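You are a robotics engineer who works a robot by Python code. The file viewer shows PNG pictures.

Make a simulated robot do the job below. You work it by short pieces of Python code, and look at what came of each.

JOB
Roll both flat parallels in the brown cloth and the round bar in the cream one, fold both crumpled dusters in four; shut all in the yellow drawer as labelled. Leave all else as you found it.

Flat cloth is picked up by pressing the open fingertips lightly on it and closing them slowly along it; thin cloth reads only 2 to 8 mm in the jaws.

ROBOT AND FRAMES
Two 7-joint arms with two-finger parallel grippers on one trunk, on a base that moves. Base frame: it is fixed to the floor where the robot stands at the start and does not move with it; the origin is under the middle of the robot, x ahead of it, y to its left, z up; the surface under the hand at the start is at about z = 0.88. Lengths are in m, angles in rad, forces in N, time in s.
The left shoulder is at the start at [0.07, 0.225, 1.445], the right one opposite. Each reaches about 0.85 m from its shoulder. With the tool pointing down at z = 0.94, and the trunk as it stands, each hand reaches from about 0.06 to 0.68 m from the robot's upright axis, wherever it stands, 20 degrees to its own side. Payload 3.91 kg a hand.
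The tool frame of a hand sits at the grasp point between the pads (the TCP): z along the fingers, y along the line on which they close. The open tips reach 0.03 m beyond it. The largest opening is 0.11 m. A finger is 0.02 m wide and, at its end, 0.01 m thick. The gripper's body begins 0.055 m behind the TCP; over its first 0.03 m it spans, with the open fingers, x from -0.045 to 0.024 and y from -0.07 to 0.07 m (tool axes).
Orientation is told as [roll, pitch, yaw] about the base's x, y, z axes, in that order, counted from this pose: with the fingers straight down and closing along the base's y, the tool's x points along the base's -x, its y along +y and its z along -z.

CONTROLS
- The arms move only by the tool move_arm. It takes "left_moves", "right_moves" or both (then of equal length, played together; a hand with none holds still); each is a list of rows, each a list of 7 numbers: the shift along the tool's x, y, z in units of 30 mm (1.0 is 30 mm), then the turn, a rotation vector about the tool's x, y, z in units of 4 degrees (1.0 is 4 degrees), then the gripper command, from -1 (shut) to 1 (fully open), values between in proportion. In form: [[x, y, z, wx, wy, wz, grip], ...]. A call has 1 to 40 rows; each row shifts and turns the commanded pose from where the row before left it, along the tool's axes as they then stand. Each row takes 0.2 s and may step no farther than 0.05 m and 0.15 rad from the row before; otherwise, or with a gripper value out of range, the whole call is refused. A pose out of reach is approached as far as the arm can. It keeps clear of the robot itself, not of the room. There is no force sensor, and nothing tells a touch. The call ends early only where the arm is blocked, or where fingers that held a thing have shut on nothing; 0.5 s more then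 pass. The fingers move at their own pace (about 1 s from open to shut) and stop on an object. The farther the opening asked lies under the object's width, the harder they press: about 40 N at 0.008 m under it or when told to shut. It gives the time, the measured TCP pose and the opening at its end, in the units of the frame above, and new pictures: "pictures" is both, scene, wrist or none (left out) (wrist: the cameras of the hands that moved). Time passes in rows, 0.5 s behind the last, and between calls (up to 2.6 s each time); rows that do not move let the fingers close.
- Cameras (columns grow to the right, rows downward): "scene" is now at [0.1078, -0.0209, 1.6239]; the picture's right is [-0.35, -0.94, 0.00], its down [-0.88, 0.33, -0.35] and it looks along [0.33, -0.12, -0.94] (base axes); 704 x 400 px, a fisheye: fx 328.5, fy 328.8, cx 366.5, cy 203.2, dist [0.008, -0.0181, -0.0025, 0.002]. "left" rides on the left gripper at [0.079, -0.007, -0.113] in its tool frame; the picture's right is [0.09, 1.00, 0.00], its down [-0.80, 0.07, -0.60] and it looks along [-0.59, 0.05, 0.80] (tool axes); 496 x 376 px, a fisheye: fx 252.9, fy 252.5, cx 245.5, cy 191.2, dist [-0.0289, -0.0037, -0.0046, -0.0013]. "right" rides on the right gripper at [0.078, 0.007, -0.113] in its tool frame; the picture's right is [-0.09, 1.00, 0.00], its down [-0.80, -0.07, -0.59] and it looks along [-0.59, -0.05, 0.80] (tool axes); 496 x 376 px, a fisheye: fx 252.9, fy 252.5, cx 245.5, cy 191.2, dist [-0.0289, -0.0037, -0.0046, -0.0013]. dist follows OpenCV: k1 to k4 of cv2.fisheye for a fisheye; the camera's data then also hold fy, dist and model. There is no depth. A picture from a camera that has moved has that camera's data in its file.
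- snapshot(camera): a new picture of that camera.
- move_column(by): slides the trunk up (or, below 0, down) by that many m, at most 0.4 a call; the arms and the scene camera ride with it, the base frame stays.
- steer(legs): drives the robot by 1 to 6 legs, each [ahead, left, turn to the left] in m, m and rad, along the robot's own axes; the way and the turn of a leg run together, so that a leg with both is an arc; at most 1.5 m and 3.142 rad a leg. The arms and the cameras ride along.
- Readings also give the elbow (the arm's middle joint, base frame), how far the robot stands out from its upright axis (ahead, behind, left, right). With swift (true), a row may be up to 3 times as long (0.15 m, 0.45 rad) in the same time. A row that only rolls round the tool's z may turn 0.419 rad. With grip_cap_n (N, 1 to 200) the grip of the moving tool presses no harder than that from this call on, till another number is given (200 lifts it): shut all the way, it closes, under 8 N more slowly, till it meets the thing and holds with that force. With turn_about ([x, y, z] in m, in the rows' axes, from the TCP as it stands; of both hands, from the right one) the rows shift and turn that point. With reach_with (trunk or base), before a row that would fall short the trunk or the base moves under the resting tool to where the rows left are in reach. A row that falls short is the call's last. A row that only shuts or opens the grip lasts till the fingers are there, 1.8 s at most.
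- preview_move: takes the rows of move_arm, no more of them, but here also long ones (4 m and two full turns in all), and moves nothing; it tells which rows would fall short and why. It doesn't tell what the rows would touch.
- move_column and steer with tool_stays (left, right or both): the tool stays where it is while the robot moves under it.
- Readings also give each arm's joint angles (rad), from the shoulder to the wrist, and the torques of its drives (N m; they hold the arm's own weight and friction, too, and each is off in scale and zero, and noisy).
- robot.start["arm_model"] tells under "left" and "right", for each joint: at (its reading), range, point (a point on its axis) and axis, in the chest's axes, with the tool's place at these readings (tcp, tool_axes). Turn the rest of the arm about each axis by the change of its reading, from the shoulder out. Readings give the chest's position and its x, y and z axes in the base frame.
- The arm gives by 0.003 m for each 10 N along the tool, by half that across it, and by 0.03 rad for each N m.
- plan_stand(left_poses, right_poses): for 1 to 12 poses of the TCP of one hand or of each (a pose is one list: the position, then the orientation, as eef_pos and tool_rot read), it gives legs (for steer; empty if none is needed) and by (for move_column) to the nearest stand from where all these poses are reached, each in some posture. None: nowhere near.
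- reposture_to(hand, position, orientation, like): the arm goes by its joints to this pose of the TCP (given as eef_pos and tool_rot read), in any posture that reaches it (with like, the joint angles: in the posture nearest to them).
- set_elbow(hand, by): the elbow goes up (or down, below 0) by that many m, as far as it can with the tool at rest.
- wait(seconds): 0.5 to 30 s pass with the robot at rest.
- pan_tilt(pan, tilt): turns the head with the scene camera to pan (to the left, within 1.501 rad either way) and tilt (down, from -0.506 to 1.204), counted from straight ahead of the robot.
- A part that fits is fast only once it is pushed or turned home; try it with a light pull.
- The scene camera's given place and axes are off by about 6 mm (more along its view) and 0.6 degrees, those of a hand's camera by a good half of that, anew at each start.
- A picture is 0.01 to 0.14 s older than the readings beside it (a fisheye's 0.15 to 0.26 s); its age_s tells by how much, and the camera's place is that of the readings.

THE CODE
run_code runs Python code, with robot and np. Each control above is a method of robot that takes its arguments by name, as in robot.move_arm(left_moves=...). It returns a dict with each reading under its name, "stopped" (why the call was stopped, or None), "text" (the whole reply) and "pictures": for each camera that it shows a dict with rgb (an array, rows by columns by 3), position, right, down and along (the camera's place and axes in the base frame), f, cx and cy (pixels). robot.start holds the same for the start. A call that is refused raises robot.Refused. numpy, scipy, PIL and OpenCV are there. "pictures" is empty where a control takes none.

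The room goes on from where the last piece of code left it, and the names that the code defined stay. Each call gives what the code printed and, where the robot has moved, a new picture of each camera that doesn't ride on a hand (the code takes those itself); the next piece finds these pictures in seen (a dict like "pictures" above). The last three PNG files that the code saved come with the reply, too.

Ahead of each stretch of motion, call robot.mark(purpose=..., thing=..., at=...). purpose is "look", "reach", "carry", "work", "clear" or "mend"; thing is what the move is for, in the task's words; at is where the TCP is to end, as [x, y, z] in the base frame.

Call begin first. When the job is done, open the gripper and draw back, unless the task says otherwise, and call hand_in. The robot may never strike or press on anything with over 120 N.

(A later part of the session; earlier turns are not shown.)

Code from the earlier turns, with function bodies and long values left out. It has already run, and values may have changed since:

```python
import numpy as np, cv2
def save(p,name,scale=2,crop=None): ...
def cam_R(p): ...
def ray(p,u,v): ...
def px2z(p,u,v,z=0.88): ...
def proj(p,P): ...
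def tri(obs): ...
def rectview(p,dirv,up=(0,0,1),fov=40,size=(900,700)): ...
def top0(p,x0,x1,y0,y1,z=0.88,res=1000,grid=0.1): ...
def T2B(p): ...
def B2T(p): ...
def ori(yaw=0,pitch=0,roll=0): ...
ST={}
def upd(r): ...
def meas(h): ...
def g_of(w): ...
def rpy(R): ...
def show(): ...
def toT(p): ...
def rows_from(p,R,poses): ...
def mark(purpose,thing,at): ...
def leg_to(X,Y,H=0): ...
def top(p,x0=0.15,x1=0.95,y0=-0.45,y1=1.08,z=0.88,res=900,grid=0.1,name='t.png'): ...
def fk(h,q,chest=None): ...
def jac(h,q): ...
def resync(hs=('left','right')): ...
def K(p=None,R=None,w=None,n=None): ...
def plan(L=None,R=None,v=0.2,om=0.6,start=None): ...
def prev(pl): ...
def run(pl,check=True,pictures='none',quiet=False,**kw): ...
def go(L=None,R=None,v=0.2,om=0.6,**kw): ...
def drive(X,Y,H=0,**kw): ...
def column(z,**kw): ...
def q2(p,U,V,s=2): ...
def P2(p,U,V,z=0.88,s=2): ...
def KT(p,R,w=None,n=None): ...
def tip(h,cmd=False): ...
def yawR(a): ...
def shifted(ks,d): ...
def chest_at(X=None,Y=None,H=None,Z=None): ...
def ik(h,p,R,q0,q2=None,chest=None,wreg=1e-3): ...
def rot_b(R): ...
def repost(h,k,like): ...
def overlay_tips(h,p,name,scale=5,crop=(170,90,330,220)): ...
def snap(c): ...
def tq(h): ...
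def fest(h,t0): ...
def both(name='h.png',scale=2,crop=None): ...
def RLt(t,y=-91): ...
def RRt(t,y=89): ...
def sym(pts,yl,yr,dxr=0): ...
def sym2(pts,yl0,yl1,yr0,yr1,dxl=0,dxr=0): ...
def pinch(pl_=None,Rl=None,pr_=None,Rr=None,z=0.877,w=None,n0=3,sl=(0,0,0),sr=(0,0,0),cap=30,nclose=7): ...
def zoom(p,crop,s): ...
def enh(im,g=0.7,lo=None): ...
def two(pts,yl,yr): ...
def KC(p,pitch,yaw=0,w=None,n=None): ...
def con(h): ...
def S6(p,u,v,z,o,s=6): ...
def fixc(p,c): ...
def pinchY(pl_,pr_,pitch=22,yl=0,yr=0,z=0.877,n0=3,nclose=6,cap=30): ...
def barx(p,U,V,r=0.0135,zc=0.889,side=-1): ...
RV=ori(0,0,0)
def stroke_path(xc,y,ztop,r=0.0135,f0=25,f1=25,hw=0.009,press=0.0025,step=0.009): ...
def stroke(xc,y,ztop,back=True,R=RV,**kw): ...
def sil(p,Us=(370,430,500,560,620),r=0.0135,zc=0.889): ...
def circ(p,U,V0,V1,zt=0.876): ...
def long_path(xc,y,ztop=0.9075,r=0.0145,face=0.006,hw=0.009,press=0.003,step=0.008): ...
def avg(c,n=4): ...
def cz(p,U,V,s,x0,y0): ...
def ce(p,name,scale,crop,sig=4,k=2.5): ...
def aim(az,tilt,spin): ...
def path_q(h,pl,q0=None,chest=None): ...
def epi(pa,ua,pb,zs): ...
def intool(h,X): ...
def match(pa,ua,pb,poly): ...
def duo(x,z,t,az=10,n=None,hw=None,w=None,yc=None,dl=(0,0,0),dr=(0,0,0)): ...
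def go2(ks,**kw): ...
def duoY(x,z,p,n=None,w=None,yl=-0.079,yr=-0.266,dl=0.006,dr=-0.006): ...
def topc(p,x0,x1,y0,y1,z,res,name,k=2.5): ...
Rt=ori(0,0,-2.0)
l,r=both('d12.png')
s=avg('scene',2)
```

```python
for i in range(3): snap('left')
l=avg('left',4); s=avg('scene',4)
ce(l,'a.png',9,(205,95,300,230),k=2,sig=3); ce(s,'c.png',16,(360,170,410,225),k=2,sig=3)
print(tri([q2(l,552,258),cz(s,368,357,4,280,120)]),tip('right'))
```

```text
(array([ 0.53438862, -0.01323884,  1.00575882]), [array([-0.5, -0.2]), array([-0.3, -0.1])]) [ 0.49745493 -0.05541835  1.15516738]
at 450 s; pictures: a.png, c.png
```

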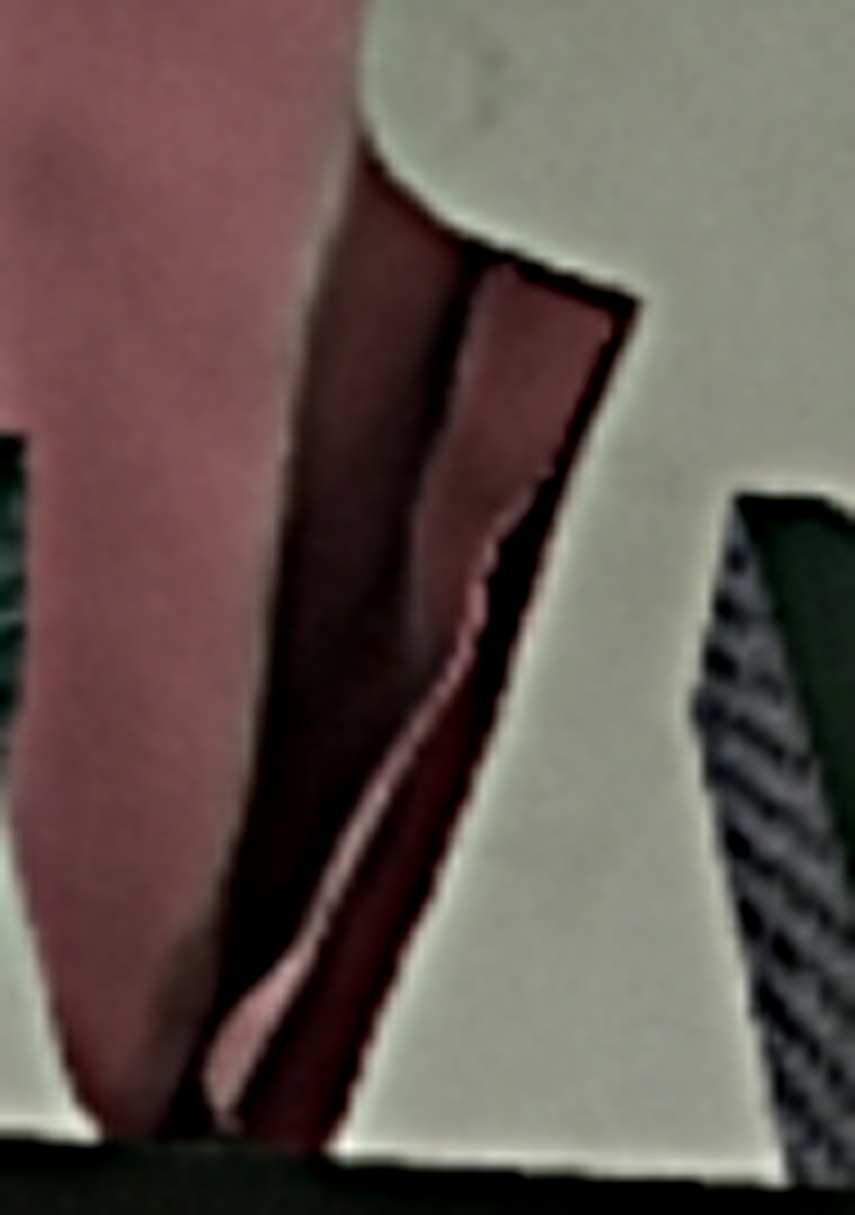

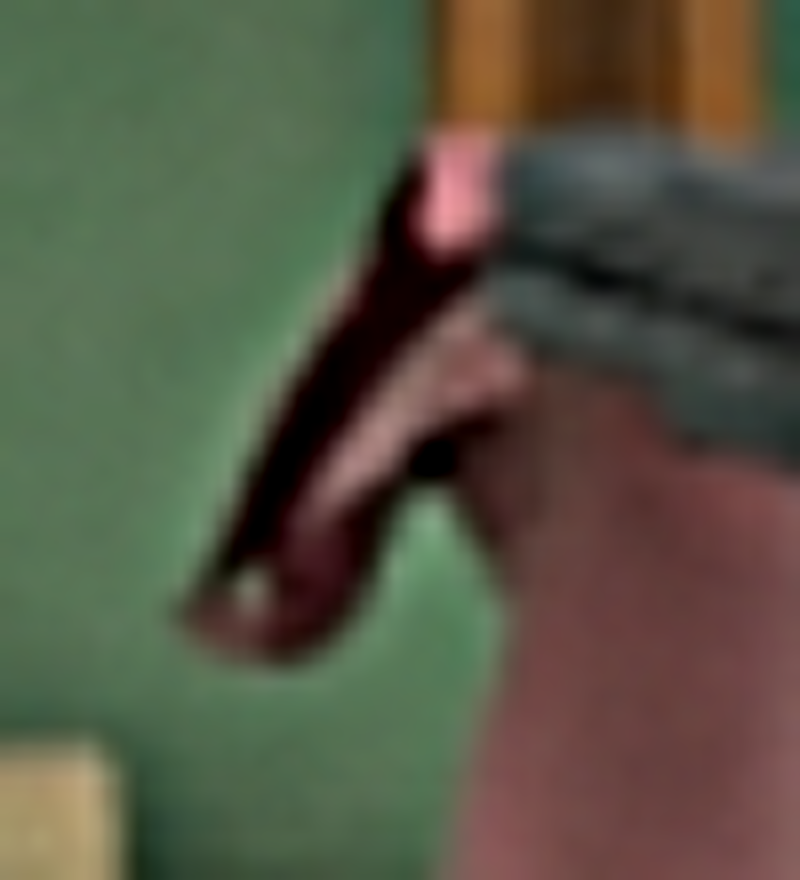

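```python
def ep(pa,ua,pb,cb,ts):
    o=np.array(pa['position']); d=ray(*ua)
    for t in ts:
        X=o+d*t; print('   ',np.round(X,3),np.round((proj(pb,X[None])[0]-cb[1:]+.5)*cb[0]))
for nm,uv in[('corner',(640,300)),('topc',(608,322)),('bulge',(490,270)),('low',(440,222)),('low2',(370,150)),('topedge',(480,600)),('botedge',(530,620))]:
    print(nm); ep(l,cz(l,*uv,9,205,95),s,np.array([16,360,170]),[0.32,0.335,0.35,0.365,0.38,0.395])
```

```text
corner
    [ 0.517 -0.007  1.004] [144. 738.]
    [ 0.531 -0.012  1.005] [178. 651.]
    [ 0.545 -0.016  1.005] [210. 565.]
    [ 0.56  -0.021  1.006] [243. 482.]
    [ 0.574 -0.026  1.007] [274. 400.]
    [ 0.588 -0.031  1.008] [305. 319.]
topc
    [ 0.515 -0.011  1.008] [172. 734.]
    [ 0.53  -0.016  1.008] [206. 646.]
    [ 0.544 -0.021  1.009] [240. 560.]
    [ 0.558 -0.026  1.01 ] [274. 476.]
    [ 0.572 -0.031  1.011] [306. 393.]
    [ 0.586 -0.036  1.012] [338. 312.]
bulge
    [ 0.51  -0.027  1.002] [284. 790.]
    [ 0.523 -0.032  1.002] [323. 705.]
    [ 0.537 -0.038  1.003] [361. 621.]
    [ 0.551 -0.044  1.004] [398. 539.]
    [ 0.565 -0.05   1.004] [435. 458.]
    [ 0.579 -0.055  1.005] [471. 379.]
low
    [ 0.507 -0.034  0.996] [332. 829.]
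    [ 0.52  -0.04   0.996] [373. 746.]
    [ 0.534 -0.046  0.996] [412. 664.]
    [ 0.548 -0.052  0.997] [451. 584.]
    [ 0.562 -0.058  0.997] [489. 505.]
    [ 0.575 -0.064  0.997] [526. 428.]
low2
    [ 0.502 -0.043  0.986] [397. 889.]
    [ 0.516 -0.05   0.986] [440. 808.]
    [ 0.529 -0.056  0.986] [481. 729.]
    [ 0.543 -0.063  0.986] [522. 652.]
    [ 0.556 -0.069  0.986] [562. 576.]
    [ 0.57  -0.076  0.986] [600. 501.]
topedge
    [ 0.506 -0.022  1.048] [260. 636.]
    [ 0.519 -0.028  1.051] [301. 540.]
    [ 0.533 -0.033  1.054] [340. 444.]
    [ 0.547 -0.039  1.056] [379. 351.]
    [ 0.56  -0.044  1.059] [417. 259.]
    [ 0.574 -0.05   1.062] [454. 168.]
botedge
    [ 0.508 -0.015  1.05 ] [209. 613.]
    [ 0.522 -0.02   1.053] [247. 516.]
    [ 0.536 -0.026  1.056] [285. 420.]
    [ 0.549 -0.031  1.059] [322. 325.]
    [ 0.563 -0.036  1.062] [358. 232.]
    [ 0.577 -0.041  1.065] [393. 141.]
at 450 s; pictures: none, as the robot has not moved
```

```python
c=np.array([0.535,-0.0135,1.005]); Rg=aim(-62,76,-14)
mark('reach','pink duster, double corner',c)
go([KT([0.44,0.05,1.025],aim(-45,75,-7),0.04),KT(c+Rg@np.array([-0.011,-0.003,-0.028]),Rg,0.04)],None)
l=avg('left',3); s=avg('scene',3)
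ce(l,'a.png',6,(170,60,340,220),k=2,sig=3); ce(s,'c.png',11,(335,170,415,250),k=2,sig=3); show()
```

```text
left err mm [ 0.9 -0.3 -0.4] rot 0.17 w 0.0398 tq [9.7, 0.0, 1.75, 7.86, 0.25, 0.9, 0.07]
left [0.5057 0.0311 1.0283] rpy [  43.9  -70.2 -107.5] w 0.0398 q [0.056, 0.276, -0.225, 1.44, -0.888, 0.059, -0.173] elb [0.1  0.3  1.16]
right [ 0.4794 -0.0739  1.1689] rpy [-59.7 -22.  122.7] w 0.0018 q [-0.101, -0.072, 0.159, 2.114, -1.215, -0.74, -0.702] elb [ 0.06 -0.21  1.14]
t 451.5 robot [-0.001 -0.002] -0.001 chest z 1.4436 stopped None
at 453 s; pictures: scene, a.png, c.png
```

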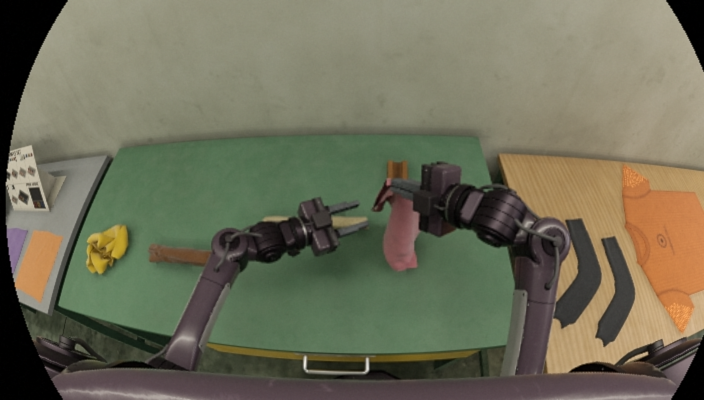

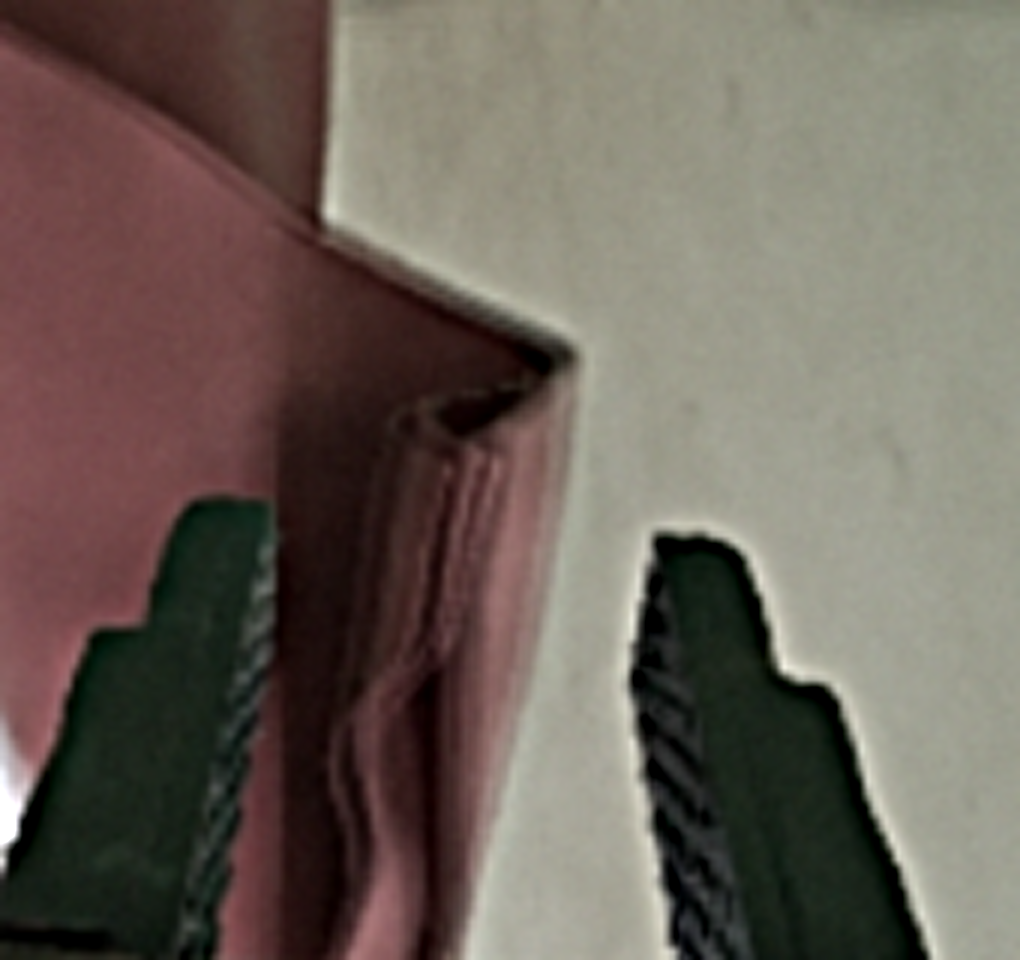

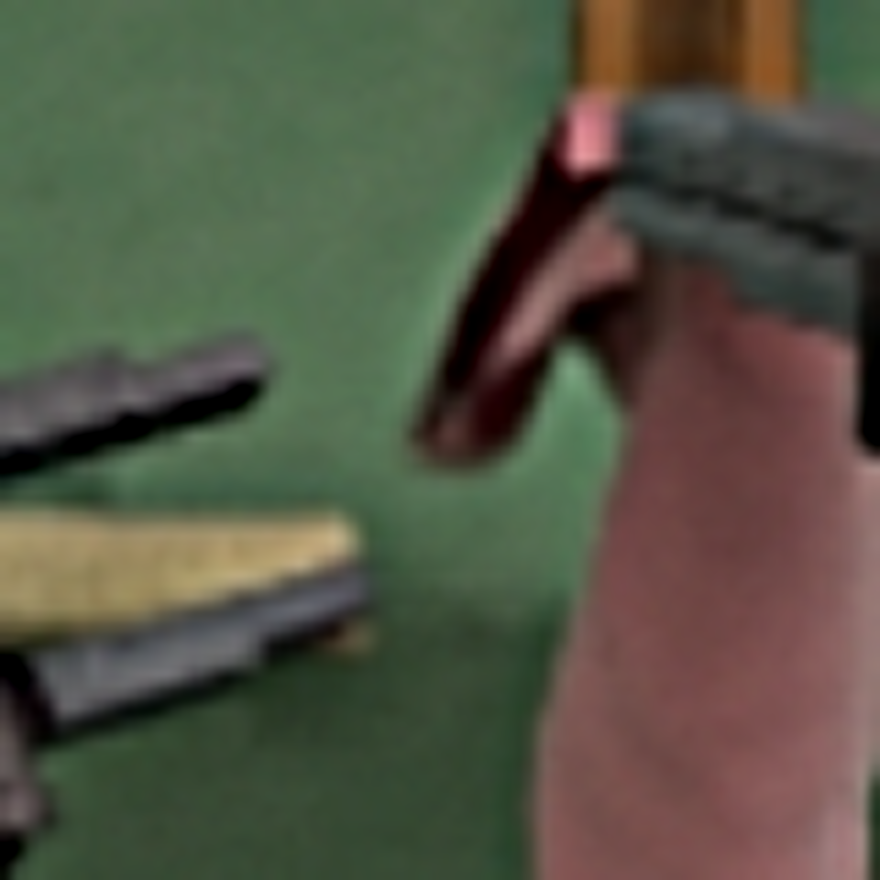

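```python
go([KT(c+Rg@np.array([-0.012,-0.005,0.026]),Rg,0.04,n=4)],None)
l=snap('left'); s=avg('scene',2)
ce(l,'a.png',6,(170,80,340,230),k=2,sig=3); ce(s,'c.png',11,(335,170,415,250),k=2,sig=3)
```

```text
left err mm [ 0.9 -0.5 -0.8] rot 0.23 w 0.0398 tq [11.08, -1.85, 1.15, 8.06, 0.14, 0.89, 0.09]
at 455 s; pictures: scene, a.png, c.png
```

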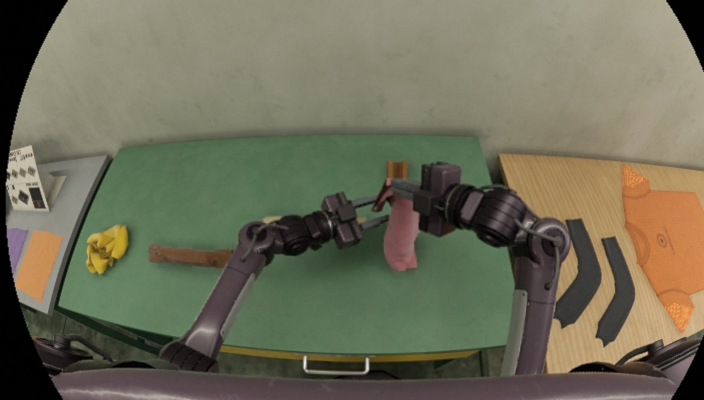

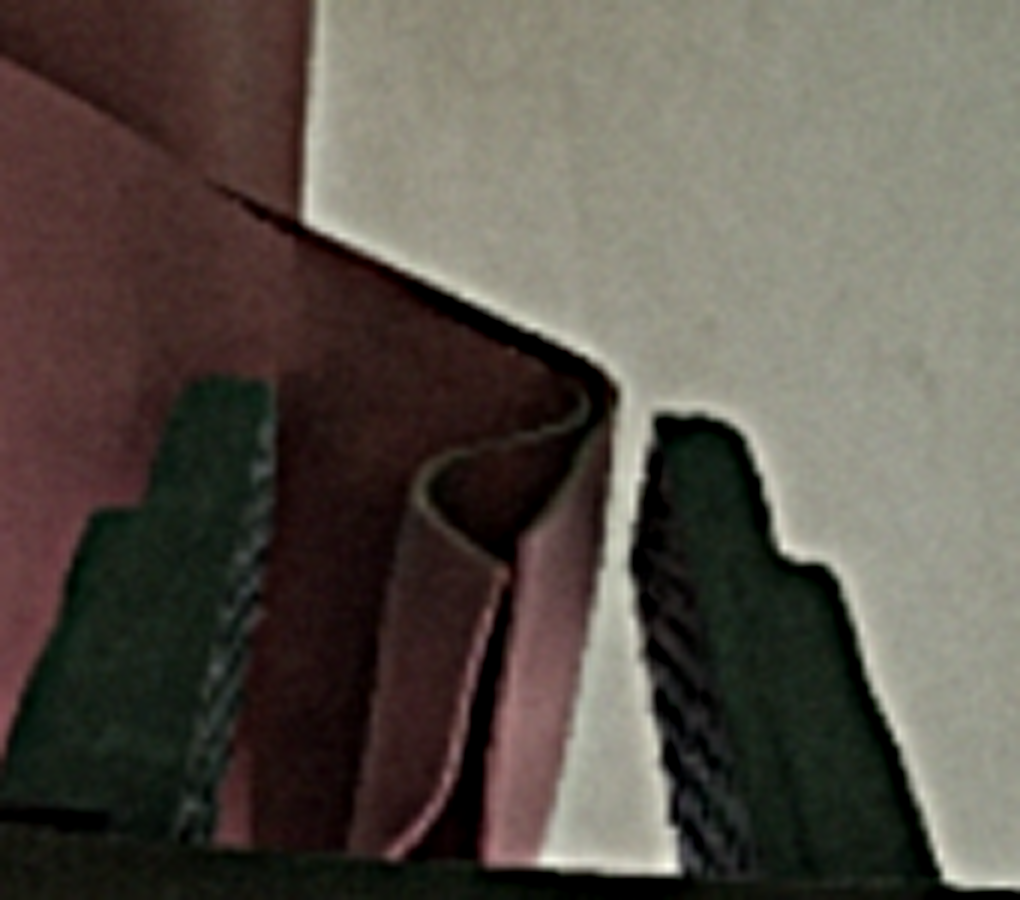

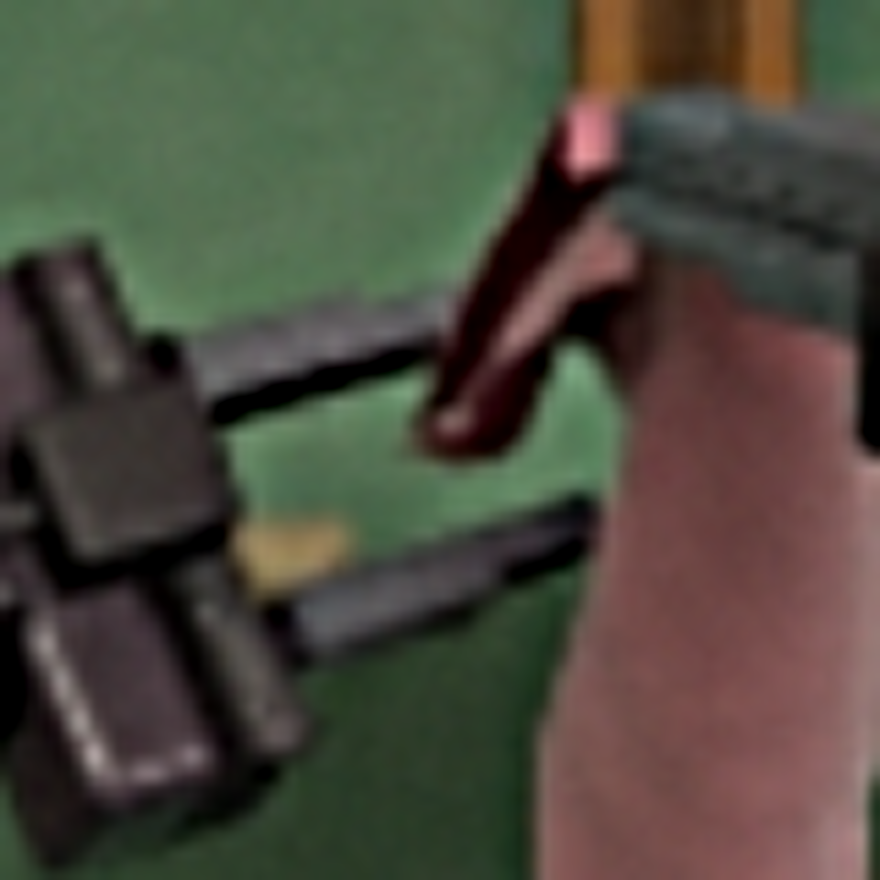

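```python
go([K(w=0.0,n=4),K(n=1)],None,grip_cap_n=30)
if ST['left_width']>0.0005:
    mark('work','spread the halved pink duster',[0.47,0.07,1.21])
    pl=plan([KT([0.525,0.035,1.08],aim(-40,72,-50)),KT([0.50,0.072,1.20],aim(-12,70,-90))],[KT([0.50,-0.065,1.185],aim(42,65,66)),KT([0.50,-0.070,1.20],aim(40,68,68))],v=0.15,om=0.55)
    run(pl)
show()
for i in range(4): snap('left')
l,r=both('d13.png'); s=avg('scene',2); save(s,'s.png',5,(270,110,470,290))
```

```text
left err mm [ 0.6 -0.3 -0.4] rot 0.22 w 0.0026 tq [11.66, -1.27, 1.24, 7.83, 0.04, 0.98, 0.04]
left err mm [ 0.2 -2.9 -1.8] rot 0.25 w 0.0026 tq [5.55, -1.06, 3.18, 8.4, 1.51, 1.15, -0.06]
right err mm [-3.   1.9  1.3] rot 1.16 w 0.0018 tq [5.29, 0.39, 3.61, 9.27, 2.01, -0.23, -0.21]
left [0.4727 0.075  1.2085] rpy [  69.8   -0.1 -102. ] w 0.0026 q [-0.225, 0.281, -0.625, 2.313, 0.548, -0.738, -1.7] elb [0.02 0.3  1.16]
right [ 0.4757 -0.0859  1.2125] rpy [-67.2 -20.8 122.4] w 0.0018 q [-0.136, -0.087, 0.192, 2.224, -1.171, -0.679, -0.716] elb [ 0.05 -0.2   1.14]
t 461.9 robot [-0.001 -0.002] -0.001 chest z 1.4438 stopped None
at 463 s; pictures: scene, d13.png, s.png
```

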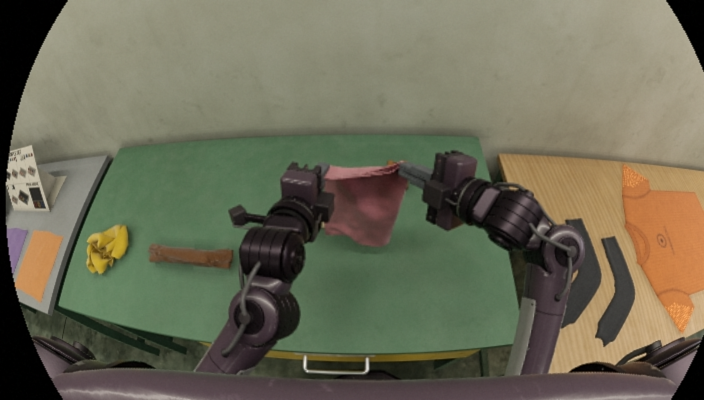

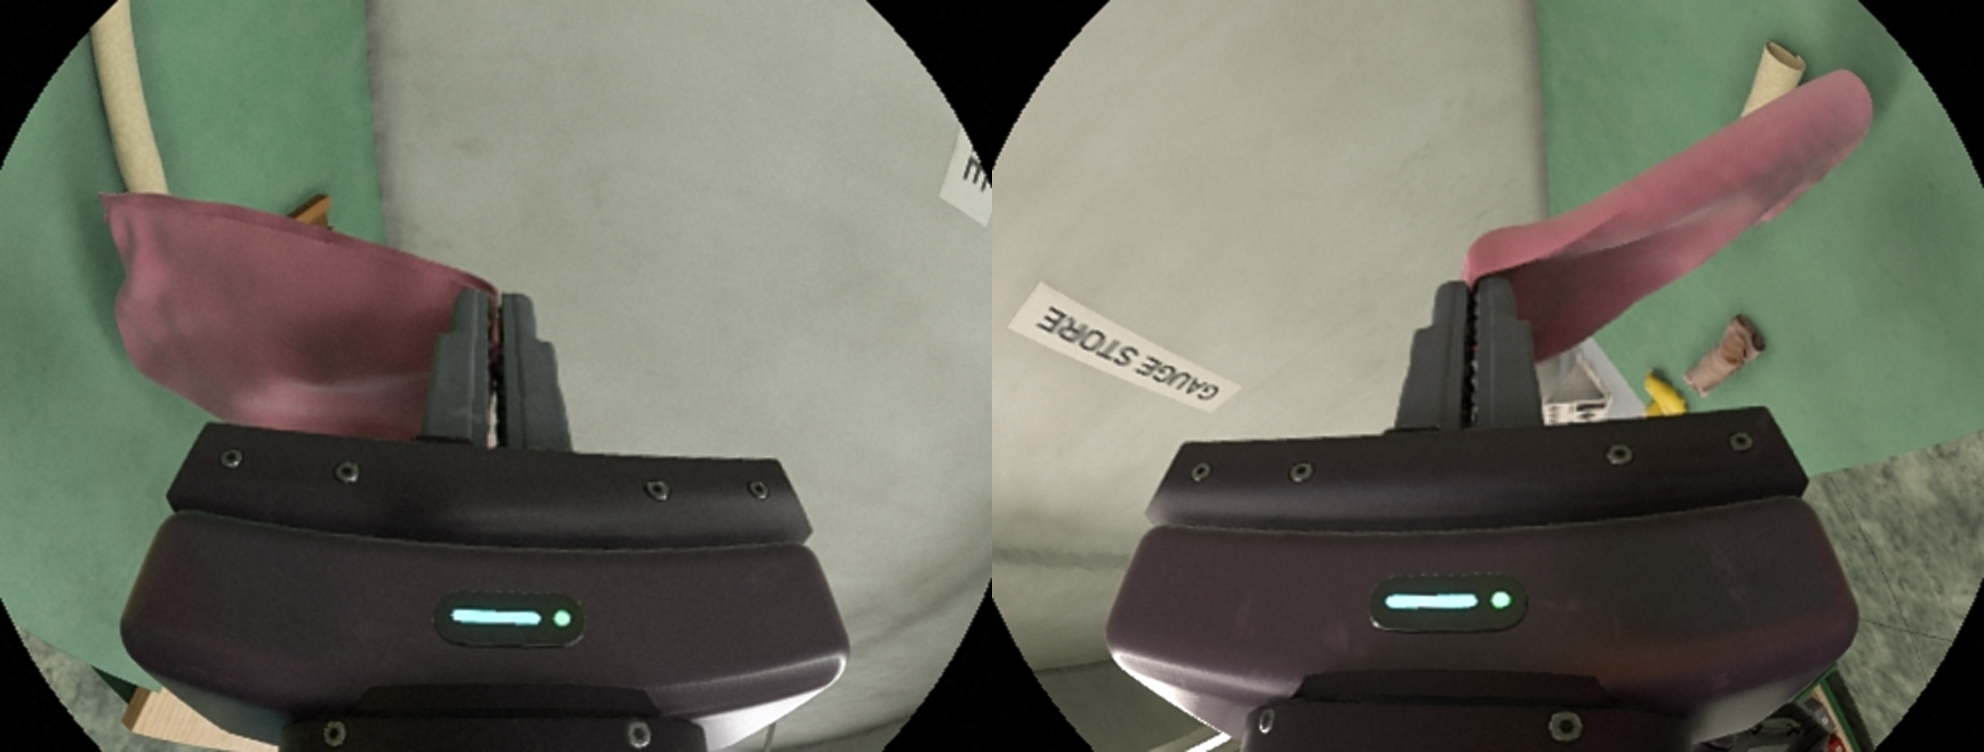

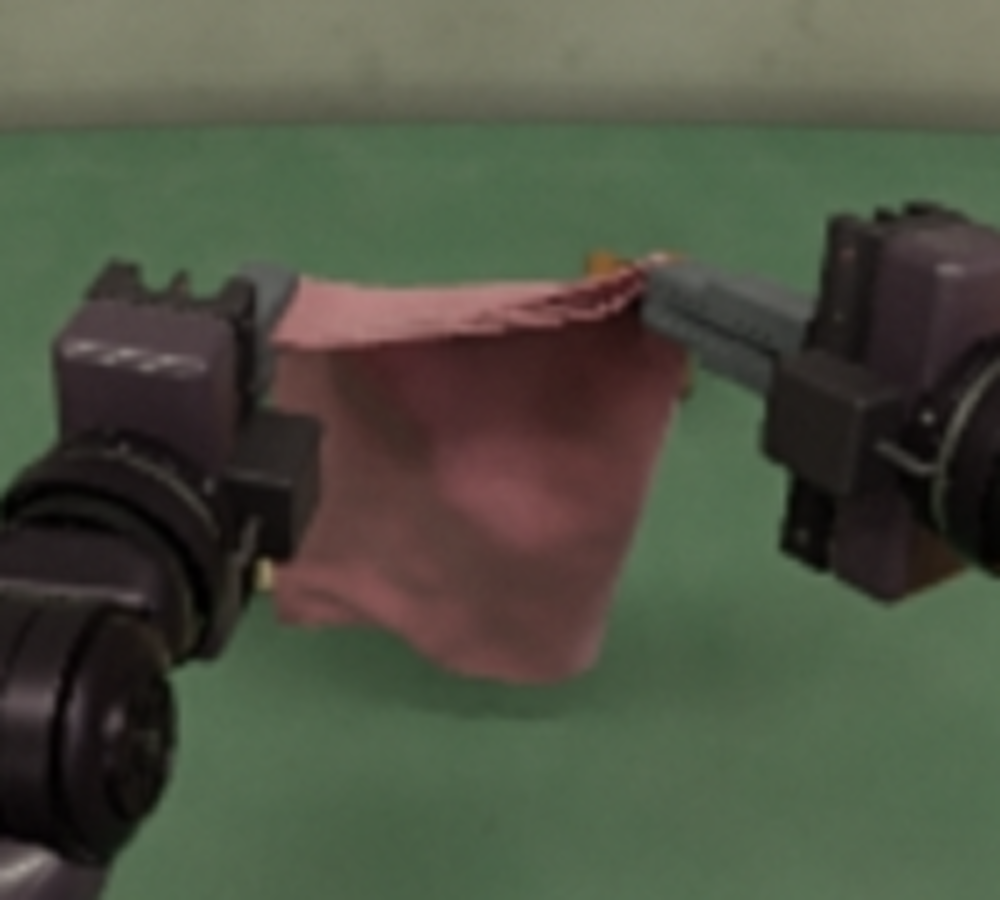

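```python
mark('work','lay the lower half of the halved pink duster',[0.52,-0.06,1.05])
go([KT([0.50,0.068,1.20],aim(-12,70,-90),n=1)],[KT([0.499,-0.067,1.20],aim(40,68,68),n=1)])
drive(-0.11,-0.13)
X0=(tip('left')[0]+tip('right')[0])/2; YC=(tip('left')[1]+tip('right')[1])/2; print(X0,YC,tip('left'),tip('right'))
def duo2(x,z,t,azl=12,azr=40,sp=68,n=None,hw=0.0675,w=None,dl=(0,0,0),dr=(0,0,0),yc=None):
    yc=YC if yc is None else yc
    return KT(np.array([x,yc+hw,z])+dl,aim(-azl,t,-90),w,n),KT(np.array([x,yc-hw,z])+dr,aim(azr,t-2,sp),w,n)
go2([duo2(X0+0.005,1.175,68,n=3),duo2(X0+0.055,1.138,65,12,38,n=3),duo2(X0+0.185,1.02,55,12,35,n=8)])
show()
l,r=both('d14.png'); s=avg('scene',3); save(s,'s.png',5,(270,110,470,290))
```

```text
left err mm [-0.3 -1.  -1.2] rot 0.27 w 0.0026 tq [4.89, -1.11, 1.52, 8.64, 0.27, 1.04, 0.03]
right err mm [-2.3  0.3  1.1] rot 0.65 w 0.0018 tq [4.96, -0.87, 0.97, 9.74, 1.31, 0.25, -0.2]
stopped None
0.3874649602305166 -0.1256882770035126 [ 0.38900006 -0.05894255  1.19943439] [ 0.38592986 -0.192434    1.2015675 ]
left err mm [-0.6  0.1 -0.1] rot 0.13 w 0.0026 tq [13.33, -1.09, 2.21, 8.3, 1.22, 0.51, -0.01]
right err mm [0.3 2.3 0.5] rot 0.49 w 0.0018 tq [11.62, 1.89, 2.37, 10.54, 0.84, 0.5, -0.17]
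left [ 0.5478 -0.053   1.0371] rpy [  55.     0.1 -101.9] w 0.0026 q [0.267, 0.066, -0.422, 1.374, 0.068, -0.649, -1.372] elb [0.05 0.11 1.16]
right [ 0.5531 -0.2046  1.0386] rpy [-51.1 -17.7 111.7] w 0.0018 q [0.337, -0.031, -0.007, 1.251, -0.588, -0.667, -1.201] elb [ 0.08 -0.34  1.17]
t 469.6 robot [-0.108 -0.127] 0.0 chest z 1.4436 stopped None
at 470 s; pictures: scene, d14.png, s.png
```

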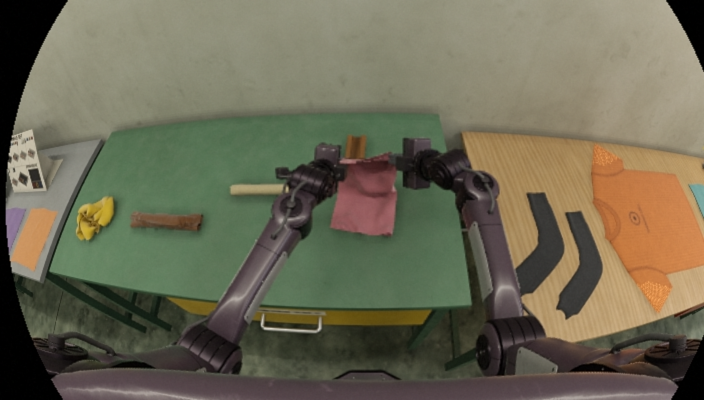

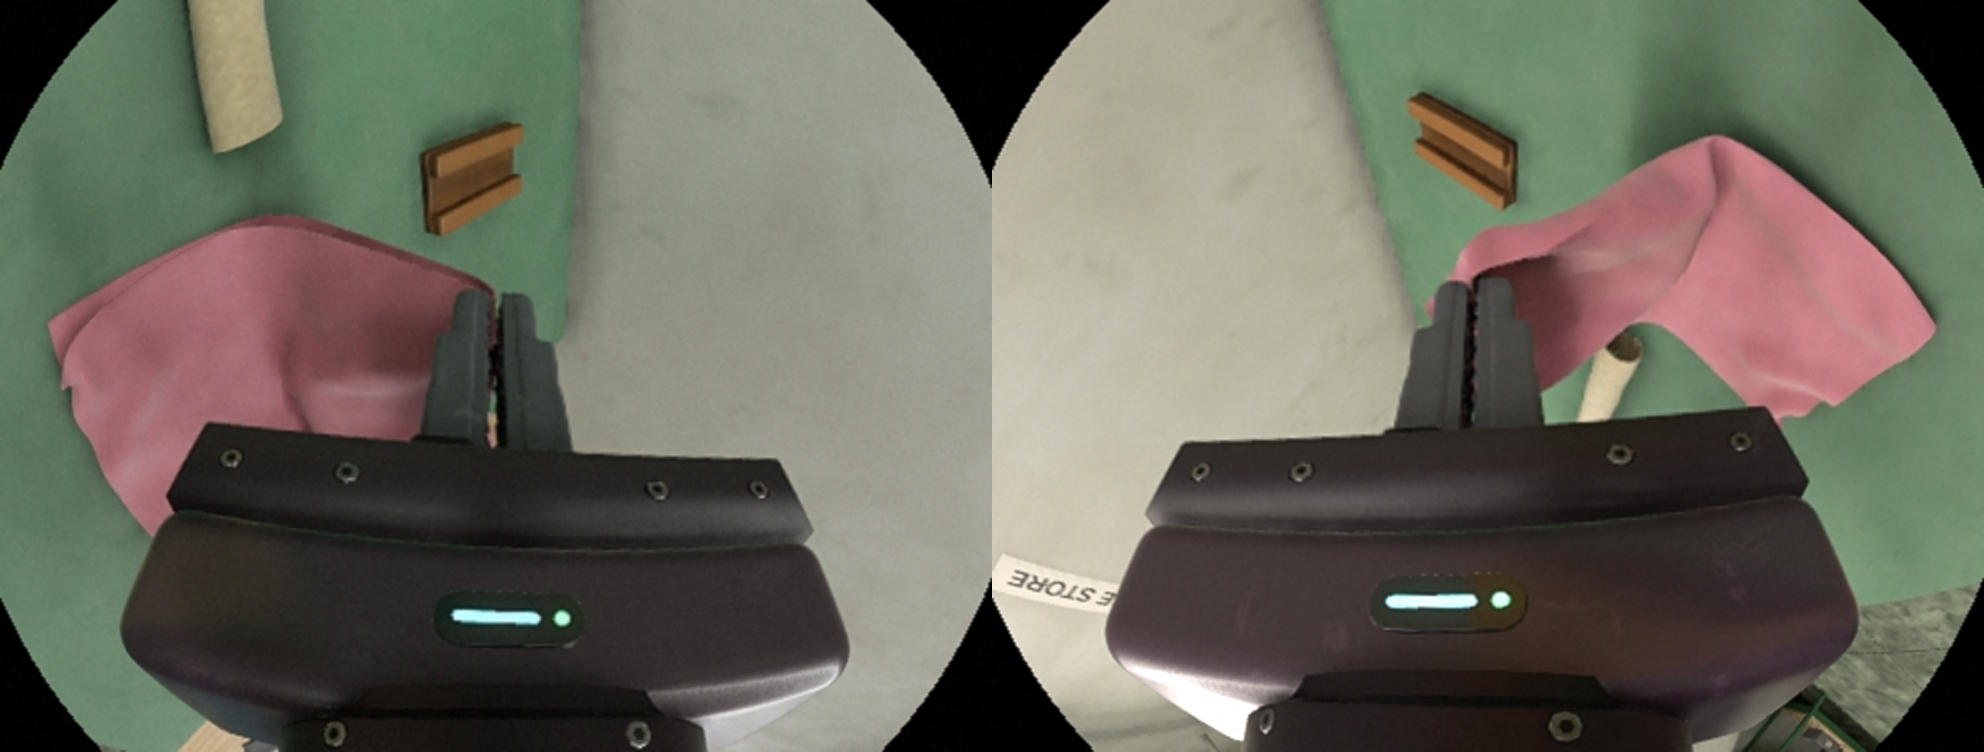

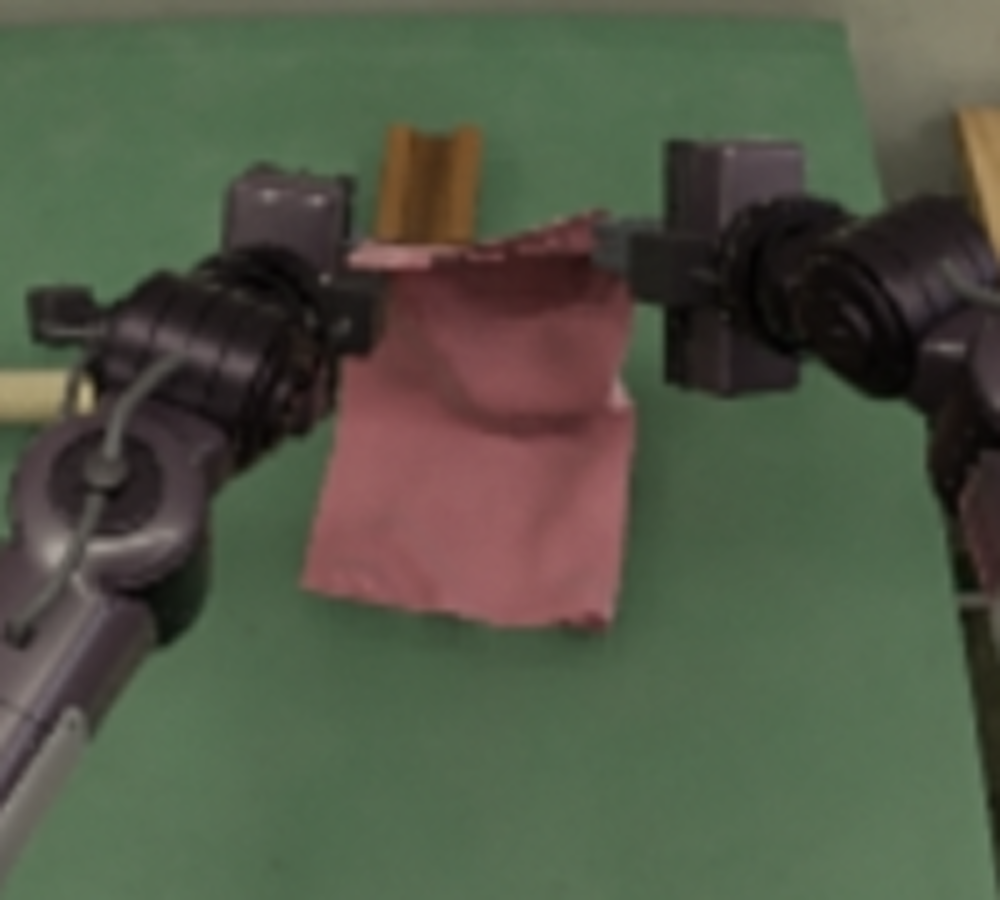

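```python
l=avg('left',4); r=avg('right',3)
print([P2(l,U,V,0.878) for U,V in[(48,324),(150,262),(63,388),(100,468),(152,535)]])
print([P2(r,U-992,V,0.88) for U,V in[(1935,328),(1830,205),(1720,137),(1837,404),(1782,422)]])
ce(l,'a.png',9,(10,120,120,250),k=2.5,sig=3)
topc(s,0.36,0.62,-0.28,0.03,0.880,3200,'c.png')
```

```text
[array([ 0.4584, -0.0355,  0.878 ]), array([ 0.5137, -0.042 ,  0.878 ]), array([ 0.4483, -0.0646,  0.878 ]), array([ 0.4381, -0.1122,  0.878 ]), array([ 0.4331, -0.1716,  0.878 ])]
[array([ 0.4275, -0.1882,  0.88  ]), array([ 0.5019, -0.2001,  0.88  ]), array([ 0.5601, -0.1969,  0.88  ]), array([ 0.4316, -0.0964,  0.88  ]), array([ 0.4456, -0.0439,  0.88  ])]
at 470 s; pictures: a.png, c.png
```

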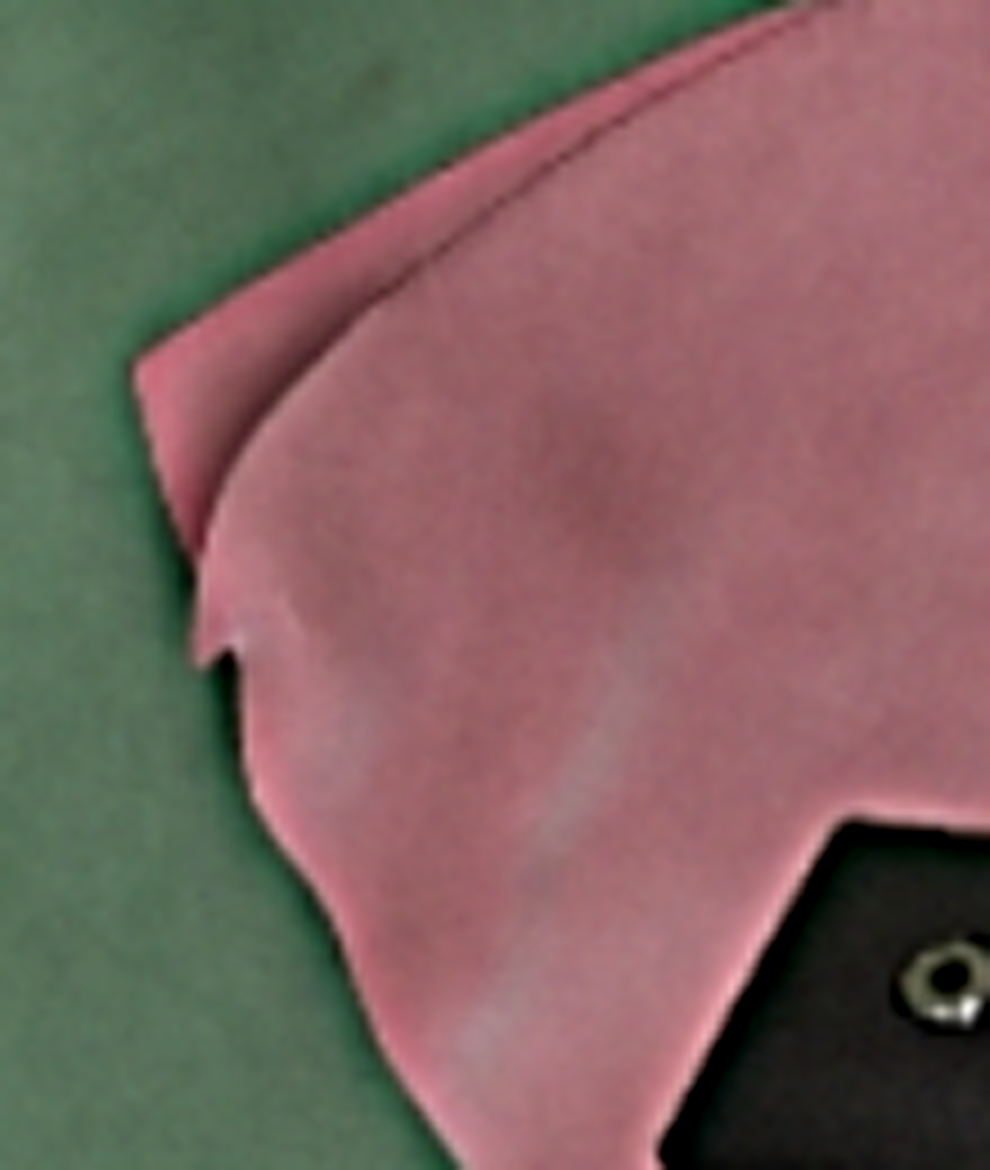

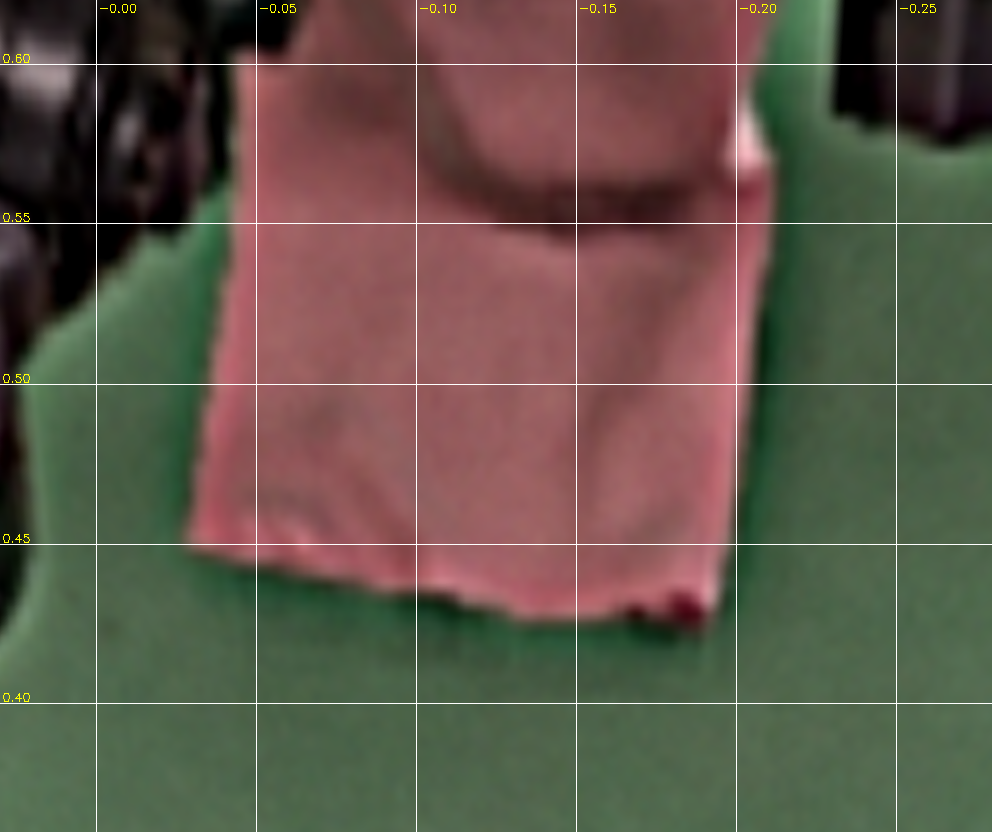

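```python
u=np.array([0.99,-0.14,0]); FL=np.array([0.482,-0.046,0.882]); FR=np.array([0.441,-0.177,0.882])
def st(e,h,t,n,azl=20,azr=28,sp=68,w=None,er=None):
    er=e if er is None else er
    return KT(FL+u*e+[0,0,h],aim(-azl,t,-90),w,n),KT(FR+u*er+[0,0,h],aim(azr,t-2,sp),w,n)
mark('work','fold the pink duster in four',[0.465,-0.04,0.925])
ks=[st(0.125,0.113,56,3,er=0.14),st(0.088,0.108,54,2,er=0.095),st(0.062,0.085,50,2),st(0.032,0.05,45,2),st(0.013,0.026,40,2)]
go2(ks); show()
l,r=both('d15.png'); s=avg('scene',3); topc(s,0.38,0.66,-0.28,0.03,0.882,3200,'c.png')
```

```text
left err mm [-0.3  0.5 -1. ] rot 0.48 w 0.0026 tq [12.9, -0.56, 2.25, 7.68, 0.88, 0.33, 0.04]
right err mm [0.1 2.3 0.6] rot 0.21 w 0.0018 tq [7.95, -1.02, 1.58, 9.99, 0.45, 0.15, -0.05]
left [ 0.4764 -0.0408  0.93  ] rpy [  40.2    0.2 -110.4] w 0.0026 q [0.178, 0.122, -0.396, 1.297, -0.161, -0.698, -1.339] elb [0.03 0.13 1.15]
right [ 0.4376 -0.1852  0.9322] rpy [-36.  -13.3 100.6] w 0.0018 q [0.035, -0.044, -0.216, 1.41, -0.195, -0.796, -1.285] elb [-0.01 -0.34  1.14]
t 472.6 robot [-0.108 -0.127] 0.0 chest z 1.4434 stopped None
at 473 s; pictures: scene, d15.png, c.png
```

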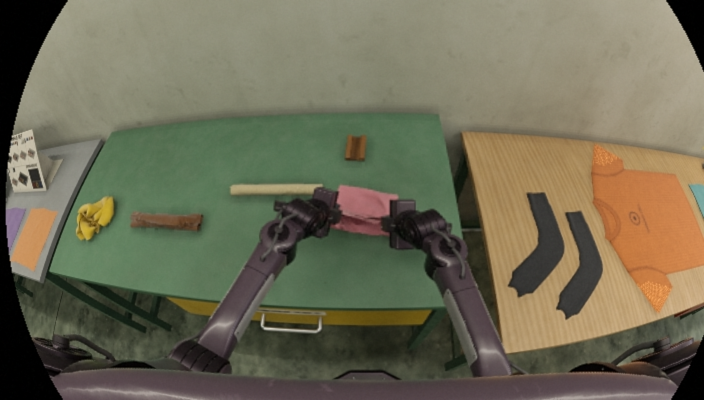

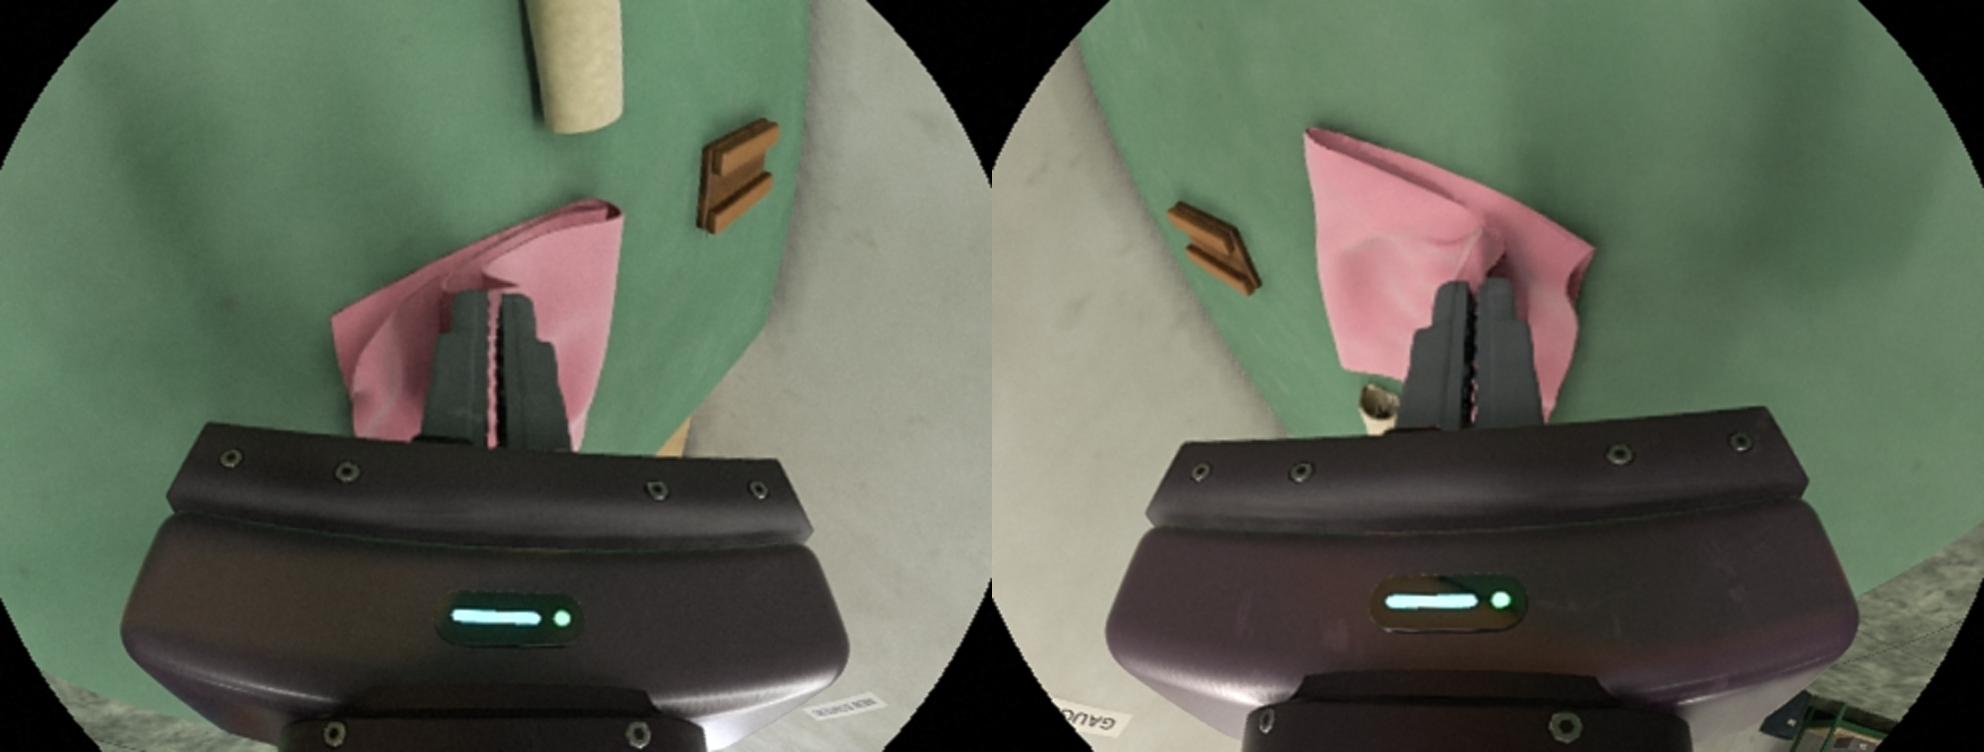

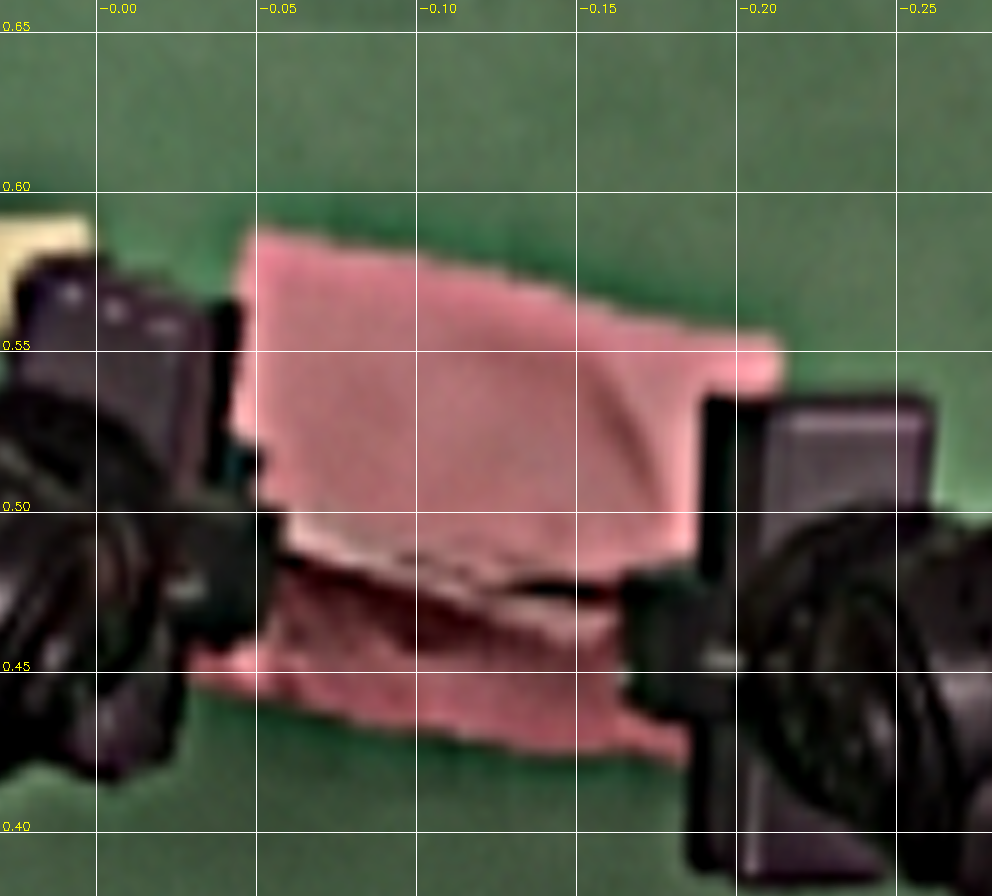

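```python
go2([st(-0.004,0.018,38,2,er=-0.010)])
l=avg('left',3); r=avg('right',3); s=avg('scene',3)
ce(l,'a.png',6,(150,85,340,230),k=2.5,sig=3); ce(r,'b.png',6,(140,50,320,225),k=2.5,sig=3); topc(s,0.38,0.66,-0.28,0.03,0.882,3200,'c.png')
```

```text
left err mm [ 0.   0.3 -1.1] rot 0.24 w 0.0026 tq [12.2, -0.4, 2.74, 7.86, 1.01, 0.28, 0.06]
right err mm [ 0.5  2.6 -0.5] rot 0.17 w 0.0018 tq [6.84, -1.52, 1.4, 10.57, 0.49, 0.0, 0.01]
at 474 s; pictures: scene, a.png, b.png, c.png
```

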